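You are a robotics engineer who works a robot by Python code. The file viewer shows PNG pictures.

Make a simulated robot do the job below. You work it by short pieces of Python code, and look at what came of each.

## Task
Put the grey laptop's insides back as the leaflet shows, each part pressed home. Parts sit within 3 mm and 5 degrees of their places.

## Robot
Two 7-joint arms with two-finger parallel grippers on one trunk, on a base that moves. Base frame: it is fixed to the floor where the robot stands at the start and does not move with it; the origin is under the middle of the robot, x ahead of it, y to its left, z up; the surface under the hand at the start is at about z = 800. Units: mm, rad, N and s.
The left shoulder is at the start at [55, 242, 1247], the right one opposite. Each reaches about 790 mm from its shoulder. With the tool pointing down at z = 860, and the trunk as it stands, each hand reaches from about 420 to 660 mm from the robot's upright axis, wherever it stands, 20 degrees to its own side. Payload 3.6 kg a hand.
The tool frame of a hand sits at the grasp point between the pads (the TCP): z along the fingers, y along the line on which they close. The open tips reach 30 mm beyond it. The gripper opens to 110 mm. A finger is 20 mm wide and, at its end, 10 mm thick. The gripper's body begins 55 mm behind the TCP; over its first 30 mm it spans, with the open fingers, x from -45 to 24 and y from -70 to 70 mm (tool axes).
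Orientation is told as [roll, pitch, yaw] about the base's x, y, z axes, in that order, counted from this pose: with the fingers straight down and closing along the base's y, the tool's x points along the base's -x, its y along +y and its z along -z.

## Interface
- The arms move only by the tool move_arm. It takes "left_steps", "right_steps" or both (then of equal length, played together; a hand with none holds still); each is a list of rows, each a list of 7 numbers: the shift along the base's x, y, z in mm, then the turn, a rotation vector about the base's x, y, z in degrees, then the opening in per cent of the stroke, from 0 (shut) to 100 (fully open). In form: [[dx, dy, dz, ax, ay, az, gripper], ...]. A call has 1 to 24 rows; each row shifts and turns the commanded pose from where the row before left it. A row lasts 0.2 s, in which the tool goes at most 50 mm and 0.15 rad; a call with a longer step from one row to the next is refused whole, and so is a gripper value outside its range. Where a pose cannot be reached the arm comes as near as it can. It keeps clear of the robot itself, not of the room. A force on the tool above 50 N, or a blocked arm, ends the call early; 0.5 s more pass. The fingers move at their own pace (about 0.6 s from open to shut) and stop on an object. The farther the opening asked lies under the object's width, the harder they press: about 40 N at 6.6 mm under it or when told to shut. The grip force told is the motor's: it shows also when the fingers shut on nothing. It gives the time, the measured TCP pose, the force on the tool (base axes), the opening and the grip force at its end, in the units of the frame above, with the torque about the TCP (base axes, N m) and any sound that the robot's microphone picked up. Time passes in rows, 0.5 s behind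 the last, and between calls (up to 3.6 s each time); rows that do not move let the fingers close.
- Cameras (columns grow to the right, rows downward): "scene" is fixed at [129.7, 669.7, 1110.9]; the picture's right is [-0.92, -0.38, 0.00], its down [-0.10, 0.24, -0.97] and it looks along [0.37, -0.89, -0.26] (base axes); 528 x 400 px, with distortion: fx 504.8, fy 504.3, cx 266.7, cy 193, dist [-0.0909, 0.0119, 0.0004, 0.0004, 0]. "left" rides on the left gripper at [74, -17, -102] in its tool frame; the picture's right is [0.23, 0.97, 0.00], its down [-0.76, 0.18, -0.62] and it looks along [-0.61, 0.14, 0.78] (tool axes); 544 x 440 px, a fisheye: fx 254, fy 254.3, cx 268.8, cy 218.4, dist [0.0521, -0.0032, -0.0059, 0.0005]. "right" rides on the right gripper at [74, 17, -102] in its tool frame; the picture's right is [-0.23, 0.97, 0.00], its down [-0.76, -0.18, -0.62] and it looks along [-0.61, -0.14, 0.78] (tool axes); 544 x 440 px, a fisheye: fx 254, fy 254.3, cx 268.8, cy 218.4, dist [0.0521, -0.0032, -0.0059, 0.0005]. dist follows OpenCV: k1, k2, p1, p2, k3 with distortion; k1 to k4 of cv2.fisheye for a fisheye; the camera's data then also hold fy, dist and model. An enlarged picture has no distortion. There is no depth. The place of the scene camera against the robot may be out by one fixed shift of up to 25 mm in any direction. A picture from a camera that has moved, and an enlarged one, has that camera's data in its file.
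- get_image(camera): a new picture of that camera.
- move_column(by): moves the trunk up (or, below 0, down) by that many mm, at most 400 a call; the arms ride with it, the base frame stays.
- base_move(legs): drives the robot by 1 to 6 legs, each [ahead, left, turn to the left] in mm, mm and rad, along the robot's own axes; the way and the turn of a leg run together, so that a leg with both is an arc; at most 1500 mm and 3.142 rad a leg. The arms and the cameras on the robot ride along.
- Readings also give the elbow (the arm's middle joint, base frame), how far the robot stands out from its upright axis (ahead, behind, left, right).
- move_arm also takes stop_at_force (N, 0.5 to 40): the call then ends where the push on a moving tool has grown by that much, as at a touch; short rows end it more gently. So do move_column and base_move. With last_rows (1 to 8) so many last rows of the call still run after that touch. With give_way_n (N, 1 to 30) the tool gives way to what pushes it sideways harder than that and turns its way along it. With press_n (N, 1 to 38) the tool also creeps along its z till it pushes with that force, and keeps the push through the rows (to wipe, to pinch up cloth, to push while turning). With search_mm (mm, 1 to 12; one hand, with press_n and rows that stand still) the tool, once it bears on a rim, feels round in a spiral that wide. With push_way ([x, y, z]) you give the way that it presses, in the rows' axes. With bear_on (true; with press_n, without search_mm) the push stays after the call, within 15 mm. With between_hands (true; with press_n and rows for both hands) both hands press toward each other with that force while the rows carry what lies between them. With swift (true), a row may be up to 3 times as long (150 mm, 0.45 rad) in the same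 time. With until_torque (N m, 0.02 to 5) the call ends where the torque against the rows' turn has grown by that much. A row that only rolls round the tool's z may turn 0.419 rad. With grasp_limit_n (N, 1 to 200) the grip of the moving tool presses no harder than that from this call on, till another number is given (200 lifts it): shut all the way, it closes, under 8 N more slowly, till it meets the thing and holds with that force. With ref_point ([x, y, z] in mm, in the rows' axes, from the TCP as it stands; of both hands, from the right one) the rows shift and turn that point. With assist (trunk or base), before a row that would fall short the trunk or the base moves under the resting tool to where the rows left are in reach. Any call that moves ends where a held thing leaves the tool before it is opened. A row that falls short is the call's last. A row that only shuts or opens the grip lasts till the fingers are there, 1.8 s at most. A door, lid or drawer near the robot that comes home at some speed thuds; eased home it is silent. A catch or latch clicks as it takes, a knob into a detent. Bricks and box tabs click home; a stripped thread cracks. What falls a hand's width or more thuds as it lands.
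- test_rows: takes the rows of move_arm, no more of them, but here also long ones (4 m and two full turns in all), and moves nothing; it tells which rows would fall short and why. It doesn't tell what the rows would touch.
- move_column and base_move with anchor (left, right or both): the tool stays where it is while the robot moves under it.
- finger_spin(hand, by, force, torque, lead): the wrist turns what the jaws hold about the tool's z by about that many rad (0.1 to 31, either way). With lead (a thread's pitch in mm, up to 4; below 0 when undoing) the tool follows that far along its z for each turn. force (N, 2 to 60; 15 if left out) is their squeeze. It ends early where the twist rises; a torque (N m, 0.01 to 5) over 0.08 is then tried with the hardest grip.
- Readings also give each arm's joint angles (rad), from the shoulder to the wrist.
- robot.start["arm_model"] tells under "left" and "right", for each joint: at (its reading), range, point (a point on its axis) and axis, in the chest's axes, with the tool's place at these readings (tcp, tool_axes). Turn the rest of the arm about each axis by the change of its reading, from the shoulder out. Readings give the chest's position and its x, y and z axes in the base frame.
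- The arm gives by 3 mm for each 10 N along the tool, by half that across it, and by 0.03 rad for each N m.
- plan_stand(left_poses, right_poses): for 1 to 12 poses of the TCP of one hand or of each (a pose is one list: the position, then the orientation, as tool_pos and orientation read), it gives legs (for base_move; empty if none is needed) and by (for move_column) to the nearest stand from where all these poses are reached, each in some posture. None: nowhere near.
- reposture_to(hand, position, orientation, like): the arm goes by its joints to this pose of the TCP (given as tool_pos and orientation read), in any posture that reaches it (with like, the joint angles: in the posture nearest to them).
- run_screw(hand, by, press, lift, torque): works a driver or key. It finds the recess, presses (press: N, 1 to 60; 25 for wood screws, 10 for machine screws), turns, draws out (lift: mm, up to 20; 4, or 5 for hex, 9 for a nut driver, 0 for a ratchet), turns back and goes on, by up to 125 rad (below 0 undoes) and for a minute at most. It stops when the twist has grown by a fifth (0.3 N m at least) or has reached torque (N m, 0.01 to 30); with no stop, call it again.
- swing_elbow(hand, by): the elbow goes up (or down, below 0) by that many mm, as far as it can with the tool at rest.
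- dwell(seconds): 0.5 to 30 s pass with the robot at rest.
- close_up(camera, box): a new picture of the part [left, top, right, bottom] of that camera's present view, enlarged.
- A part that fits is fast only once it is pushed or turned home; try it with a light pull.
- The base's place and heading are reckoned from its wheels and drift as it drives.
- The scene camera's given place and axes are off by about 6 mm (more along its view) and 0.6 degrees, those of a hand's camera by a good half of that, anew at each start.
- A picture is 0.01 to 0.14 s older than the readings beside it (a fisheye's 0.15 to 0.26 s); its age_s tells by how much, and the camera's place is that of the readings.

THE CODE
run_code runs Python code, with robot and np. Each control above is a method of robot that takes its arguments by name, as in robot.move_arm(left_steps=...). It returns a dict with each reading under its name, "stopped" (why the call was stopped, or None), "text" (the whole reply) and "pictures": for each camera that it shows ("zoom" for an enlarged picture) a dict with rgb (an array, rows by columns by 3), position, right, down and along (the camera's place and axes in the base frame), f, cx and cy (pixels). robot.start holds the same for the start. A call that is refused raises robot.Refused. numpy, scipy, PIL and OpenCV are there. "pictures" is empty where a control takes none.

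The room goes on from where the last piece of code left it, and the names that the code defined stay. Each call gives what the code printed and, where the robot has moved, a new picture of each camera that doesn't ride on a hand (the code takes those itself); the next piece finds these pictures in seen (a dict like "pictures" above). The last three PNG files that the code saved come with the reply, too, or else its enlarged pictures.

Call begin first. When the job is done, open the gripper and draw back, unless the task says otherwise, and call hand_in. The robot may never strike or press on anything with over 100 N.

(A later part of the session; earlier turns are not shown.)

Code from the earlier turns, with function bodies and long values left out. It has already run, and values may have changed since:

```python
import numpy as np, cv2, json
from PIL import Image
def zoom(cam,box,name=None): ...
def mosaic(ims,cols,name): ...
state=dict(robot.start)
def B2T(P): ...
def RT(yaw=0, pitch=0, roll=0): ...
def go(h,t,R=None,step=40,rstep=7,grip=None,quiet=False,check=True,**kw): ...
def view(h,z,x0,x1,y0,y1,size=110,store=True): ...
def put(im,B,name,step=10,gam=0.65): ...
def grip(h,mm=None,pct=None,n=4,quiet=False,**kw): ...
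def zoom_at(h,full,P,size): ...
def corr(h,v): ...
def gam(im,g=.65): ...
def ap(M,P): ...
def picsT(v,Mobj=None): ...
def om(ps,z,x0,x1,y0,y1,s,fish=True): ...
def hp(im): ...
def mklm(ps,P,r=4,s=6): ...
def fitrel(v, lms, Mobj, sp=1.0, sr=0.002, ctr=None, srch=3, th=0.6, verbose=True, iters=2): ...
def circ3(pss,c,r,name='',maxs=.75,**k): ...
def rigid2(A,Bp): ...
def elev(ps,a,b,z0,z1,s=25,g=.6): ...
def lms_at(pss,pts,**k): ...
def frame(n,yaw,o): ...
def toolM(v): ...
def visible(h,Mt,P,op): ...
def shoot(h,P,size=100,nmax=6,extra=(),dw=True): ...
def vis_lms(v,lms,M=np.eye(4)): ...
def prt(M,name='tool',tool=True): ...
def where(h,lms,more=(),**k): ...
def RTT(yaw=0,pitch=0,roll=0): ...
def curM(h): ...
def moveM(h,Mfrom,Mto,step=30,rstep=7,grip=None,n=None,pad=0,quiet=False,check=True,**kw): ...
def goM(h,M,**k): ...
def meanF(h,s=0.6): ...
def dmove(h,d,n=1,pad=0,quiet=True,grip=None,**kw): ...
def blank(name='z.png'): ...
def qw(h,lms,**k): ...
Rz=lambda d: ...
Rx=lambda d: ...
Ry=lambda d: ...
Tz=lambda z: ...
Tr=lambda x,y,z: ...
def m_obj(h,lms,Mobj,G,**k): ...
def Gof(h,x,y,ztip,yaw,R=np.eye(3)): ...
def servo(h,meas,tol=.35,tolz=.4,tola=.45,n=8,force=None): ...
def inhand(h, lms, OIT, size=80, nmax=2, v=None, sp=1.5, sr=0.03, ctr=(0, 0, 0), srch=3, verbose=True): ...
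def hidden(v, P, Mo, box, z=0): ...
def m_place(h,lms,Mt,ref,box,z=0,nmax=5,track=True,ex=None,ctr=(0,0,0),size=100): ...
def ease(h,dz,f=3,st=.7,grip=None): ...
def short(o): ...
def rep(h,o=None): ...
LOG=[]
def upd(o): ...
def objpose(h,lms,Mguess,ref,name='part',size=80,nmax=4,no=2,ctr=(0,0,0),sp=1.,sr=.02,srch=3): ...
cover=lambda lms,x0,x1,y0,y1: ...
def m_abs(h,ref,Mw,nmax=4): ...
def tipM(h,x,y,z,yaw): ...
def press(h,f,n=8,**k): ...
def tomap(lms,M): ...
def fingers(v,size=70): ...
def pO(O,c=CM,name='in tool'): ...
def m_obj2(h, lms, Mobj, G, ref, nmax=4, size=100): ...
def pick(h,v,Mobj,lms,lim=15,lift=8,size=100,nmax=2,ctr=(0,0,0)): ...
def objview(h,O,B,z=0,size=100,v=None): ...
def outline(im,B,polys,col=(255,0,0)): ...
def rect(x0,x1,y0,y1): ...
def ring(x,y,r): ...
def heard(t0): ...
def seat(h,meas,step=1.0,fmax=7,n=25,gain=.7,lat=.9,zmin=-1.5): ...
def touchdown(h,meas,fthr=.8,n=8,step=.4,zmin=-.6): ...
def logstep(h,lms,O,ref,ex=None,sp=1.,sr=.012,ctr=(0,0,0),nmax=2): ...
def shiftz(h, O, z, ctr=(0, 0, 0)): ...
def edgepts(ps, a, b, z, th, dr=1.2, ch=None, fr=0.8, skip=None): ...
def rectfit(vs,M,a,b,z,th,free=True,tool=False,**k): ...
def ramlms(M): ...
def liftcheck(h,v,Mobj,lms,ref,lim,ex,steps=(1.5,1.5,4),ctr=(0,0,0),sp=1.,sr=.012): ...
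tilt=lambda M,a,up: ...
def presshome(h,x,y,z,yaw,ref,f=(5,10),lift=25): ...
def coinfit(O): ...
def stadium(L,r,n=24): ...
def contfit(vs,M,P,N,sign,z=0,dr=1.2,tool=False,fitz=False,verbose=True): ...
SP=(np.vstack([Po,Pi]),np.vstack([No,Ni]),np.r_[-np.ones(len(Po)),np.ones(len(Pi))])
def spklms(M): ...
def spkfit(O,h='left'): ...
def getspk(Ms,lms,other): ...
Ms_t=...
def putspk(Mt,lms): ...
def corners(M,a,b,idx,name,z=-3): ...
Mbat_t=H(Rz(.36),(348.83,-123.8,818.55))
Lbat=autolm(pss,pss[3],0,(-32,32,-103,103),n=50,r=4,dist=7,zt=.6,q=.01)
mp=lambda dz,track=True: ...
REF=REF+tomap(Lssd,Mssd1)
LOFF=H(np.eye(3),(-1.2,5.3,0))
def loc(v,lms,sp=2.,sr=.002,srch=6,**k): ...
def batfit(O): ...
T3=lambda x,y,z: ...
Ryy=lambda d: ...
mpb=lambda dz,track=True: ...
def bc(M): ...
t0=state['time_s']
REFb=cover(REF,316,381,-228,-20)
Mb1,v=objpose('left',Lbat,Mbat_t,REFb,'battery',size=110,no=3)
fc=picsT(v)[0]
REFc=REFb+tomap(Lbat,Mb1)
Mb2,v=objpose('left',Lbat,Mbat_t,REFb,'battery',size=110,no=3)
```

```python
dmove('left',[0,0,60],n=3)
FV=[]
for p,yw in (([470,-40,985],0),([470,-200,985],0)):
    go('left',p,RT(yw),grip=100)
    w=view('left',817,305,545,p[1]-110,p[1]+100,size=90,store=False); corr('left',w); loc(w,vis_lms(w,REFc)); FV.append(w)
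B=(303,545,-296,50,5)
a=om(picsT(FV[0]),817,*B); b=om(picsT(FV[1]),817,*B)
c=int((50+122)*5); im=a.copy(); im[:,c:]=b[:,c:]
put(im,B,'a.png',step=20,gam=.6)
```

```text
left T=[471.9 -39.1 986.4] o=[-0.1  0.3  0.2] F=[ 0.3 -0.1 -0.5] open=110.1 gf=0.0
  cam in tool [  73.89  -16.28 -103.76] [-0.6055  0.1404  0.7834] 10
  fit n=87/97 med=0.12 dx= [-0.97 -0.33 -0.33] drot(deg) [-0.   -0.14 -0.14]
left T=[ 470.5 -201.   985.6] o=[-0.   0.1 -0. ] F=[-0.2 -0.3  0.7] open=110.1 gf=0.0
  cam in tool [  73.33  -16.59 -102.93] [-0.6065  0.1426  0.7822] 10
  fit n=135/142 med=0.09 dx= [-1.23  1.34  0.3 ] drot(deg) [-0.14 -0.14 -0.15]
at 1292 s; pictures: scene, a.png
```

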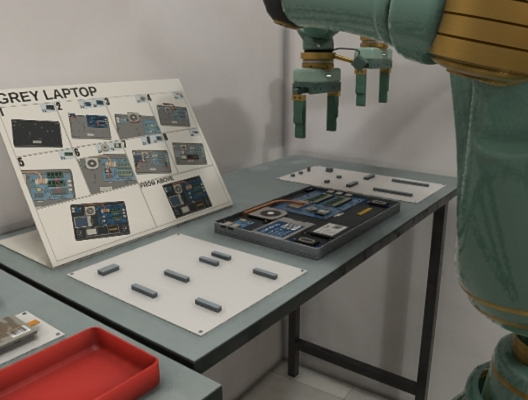

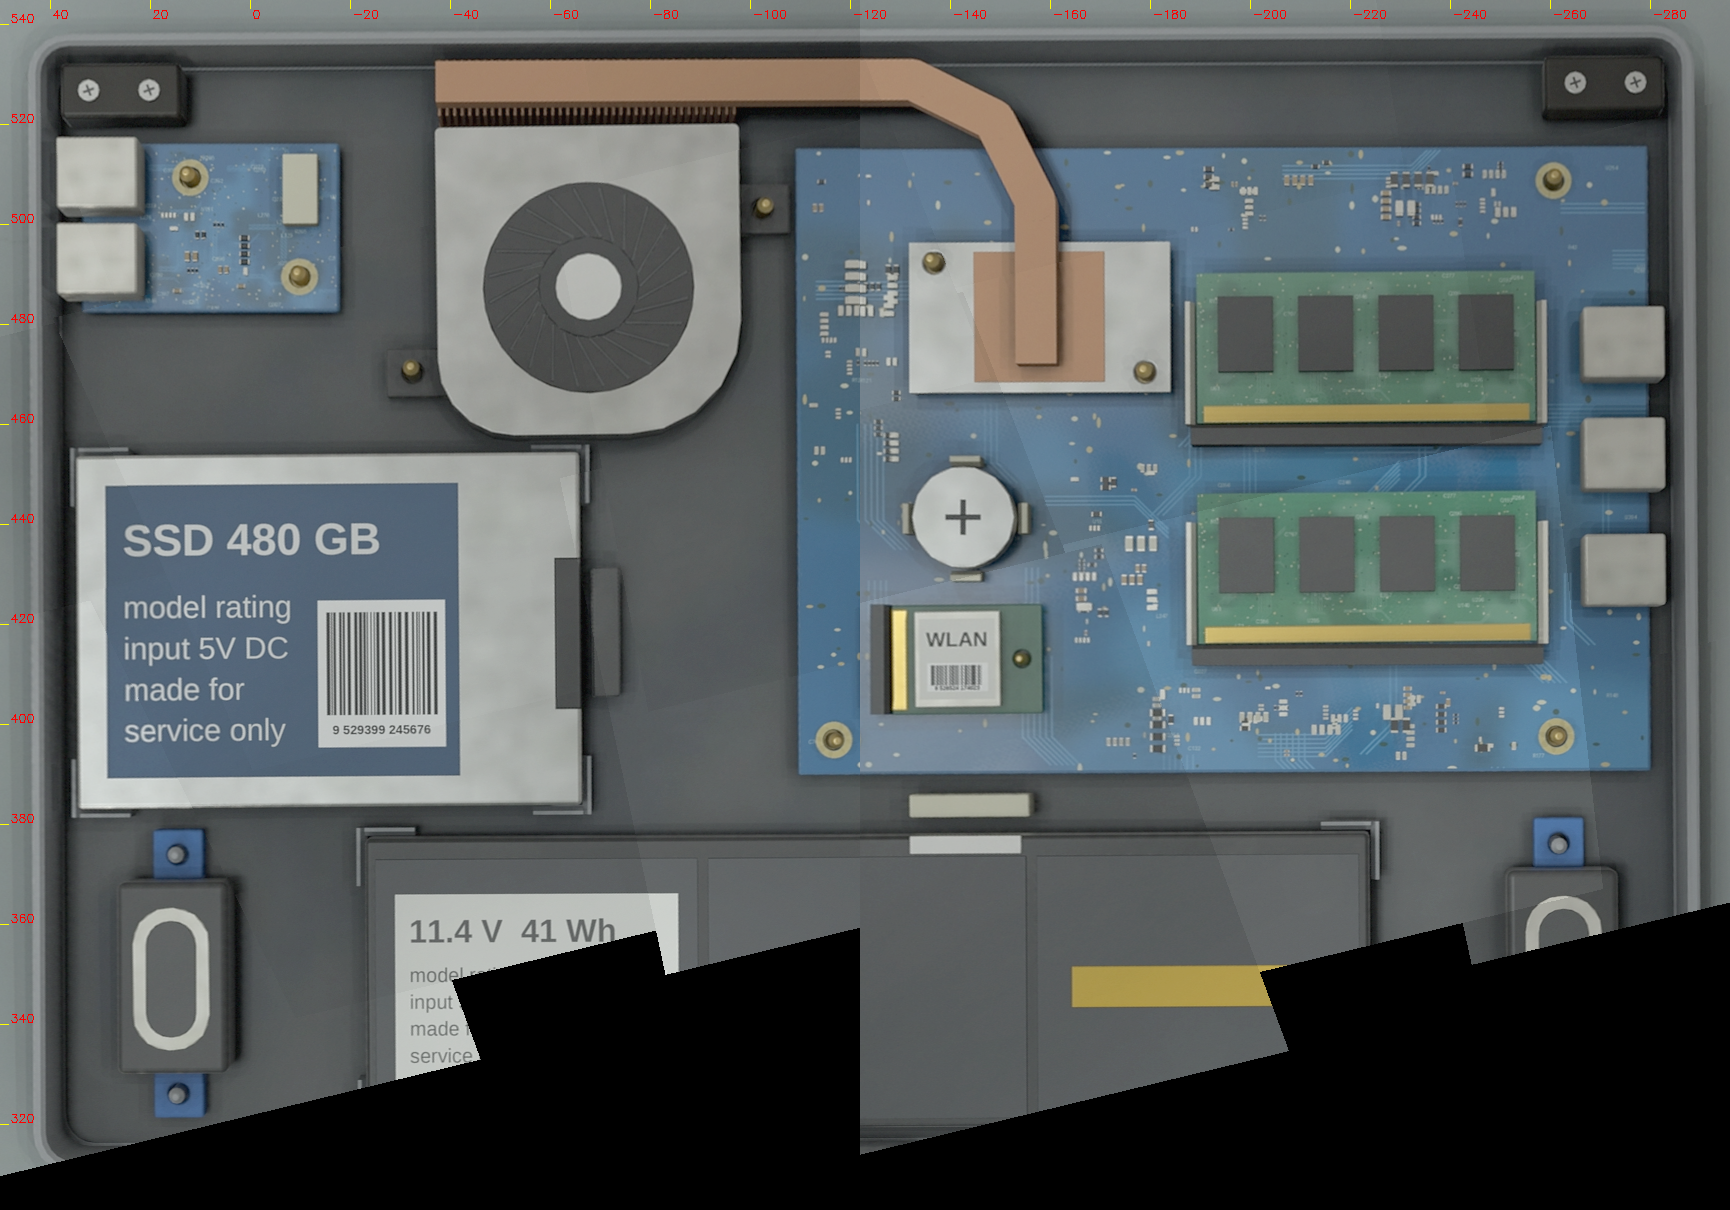

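```python
go('left',[410,-200,965],RT(0))
w=view('left',817,305,410,-296,-60,size=90,store=False); corr('left',w); loc(w,vis_lms(w,REFc))
B=(303,415,-296,-20,6)
put(outline(om(picsT(w),818.8,*B),B,[ap(Mbat_t,[(a,b,0) for a,b in rect(-28.6,28.6,-99.3,99.3)])[:,:2]]),B,'a.png',step=20,gam=.55)
M_=contfit([w],Ms_t['R'],*SP,verbose=False); prt(M_,'speaker R',False); prt(Ms_t['R'],'goal',False)
M_=contfit([FV[0]],Ms_t['L'],*SP,verbose=False); prt(M_,'speaker L',False); prt(Ms_t['L'],'goal',False)
M_=fitrel(w,Lbat,Mbat_t,1.,.02,ctr=(0,0,0)); prt(M_,'battery',False); prt(Mbat_t,'goal',False)
print(LOG)
```

```text
left T=[ 409.7 -197.7  965.5] o=[-0.1 -0.2  0. ] F=[ 0.2 -0.6  0.3] open=110.1 gf=0.0
  cam in tool [  73.78  -18.46 -102.64] [-0.6084  0.1437  0.7805] 7
  fit n=87/92 med=0.08 dx= [-1.01  0.01 -0.22] drot(deg) [-0.02 -0.21 -0.18]
  speaker R [ 352.17 -262.41  820.1 ] [0.   0.   0.35]
  goal [ 351.73 -261.94  820.1 ] [0.   0.   0.34]
  speaker L [349.74  15.   819.8 ] [0.   0.   0.25]
  goal [349.92  14.68 819.8 ] [0.   0.   0.35]
  fit n=21/21 med=0.03 dx= [-0.02  0.07  0.45] drot(deg) [ 0.14 -0.02 -0.  ]
  battery [ 348.81 -123.73  819.  ] [ 0.14 -0.02  0.36]
  goal [ 348.83 -123.8   818.55] [0.   0.   0.36]
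[(259.3, 'heard', 'pop'), (272.4, 'heard', 'snap'), (346.1, 'heard', 'snap'), (420.8, 'heard', 'snap'), (507.2, 'heard', 'snap'), (569.4, 'heard', 'snap'), (640.7, 'heard', 'snap'), (714.6, 'heard', 'snap'), (788.2, 'heard', 'snap'), (1071.1, 'heard', 'snap'), (1278.3, 'heard', 'snap')]
at 1294 s; pictures: scene, a.png
```

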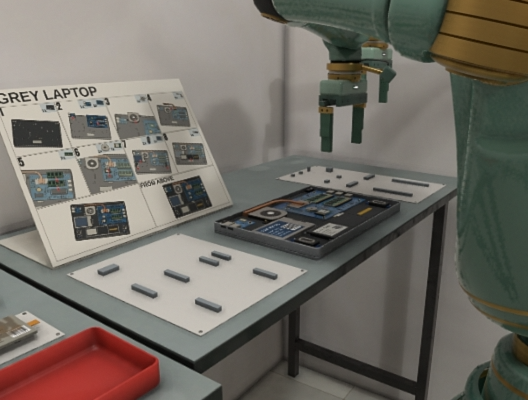

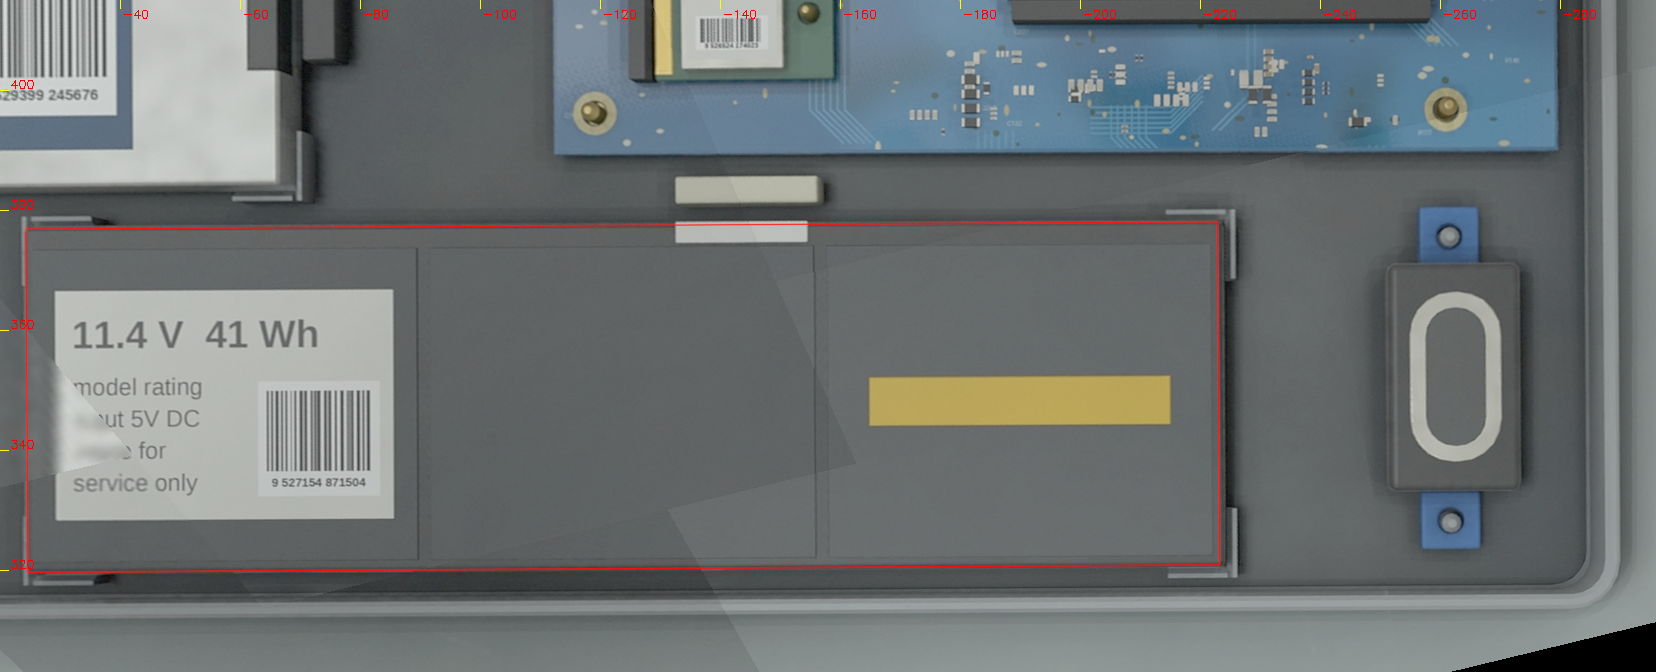

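```python
go('left',[390,120,1030],RT(0),grip=100)
upd(robot.dwell(seconds=2)); rep('left'); rep('right')
z=zoom('scene',[200,160,420,280]); Image.fromarray(z['rgb']).save('a.png')
```

```text
left T=[ 389.7  118.5 1029.9] o=[-0.3 -0.1 -0.1] F=[-0.6 -0.2  0.4] open=110.1 gf=0.1
left T=[ 389.6  118.4 1029.9] o=[-0.1 -0.1 -0.1] F=[-0.3  0.  -0.1] open=110.1 gf=0.1
right T=[ 468.2 -451.2 1028.9] o=[ 0.1  0.1 -0. ] F=[ 0.2 -0.7  0.3] open=110.1 gf=0.0
at 1298 s; pictures: scene, a.png
```

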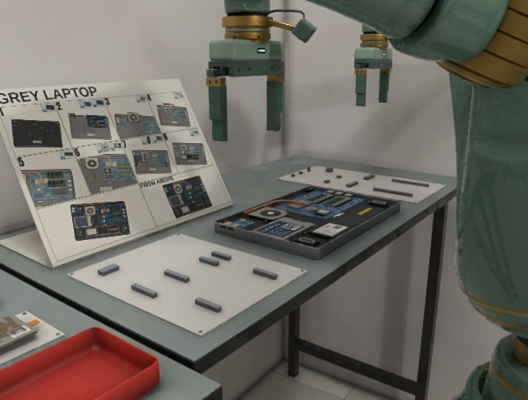

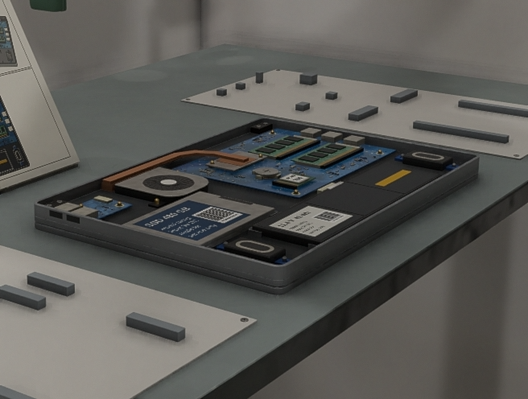

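Request:
hand_in()

```text
Handed in.
```

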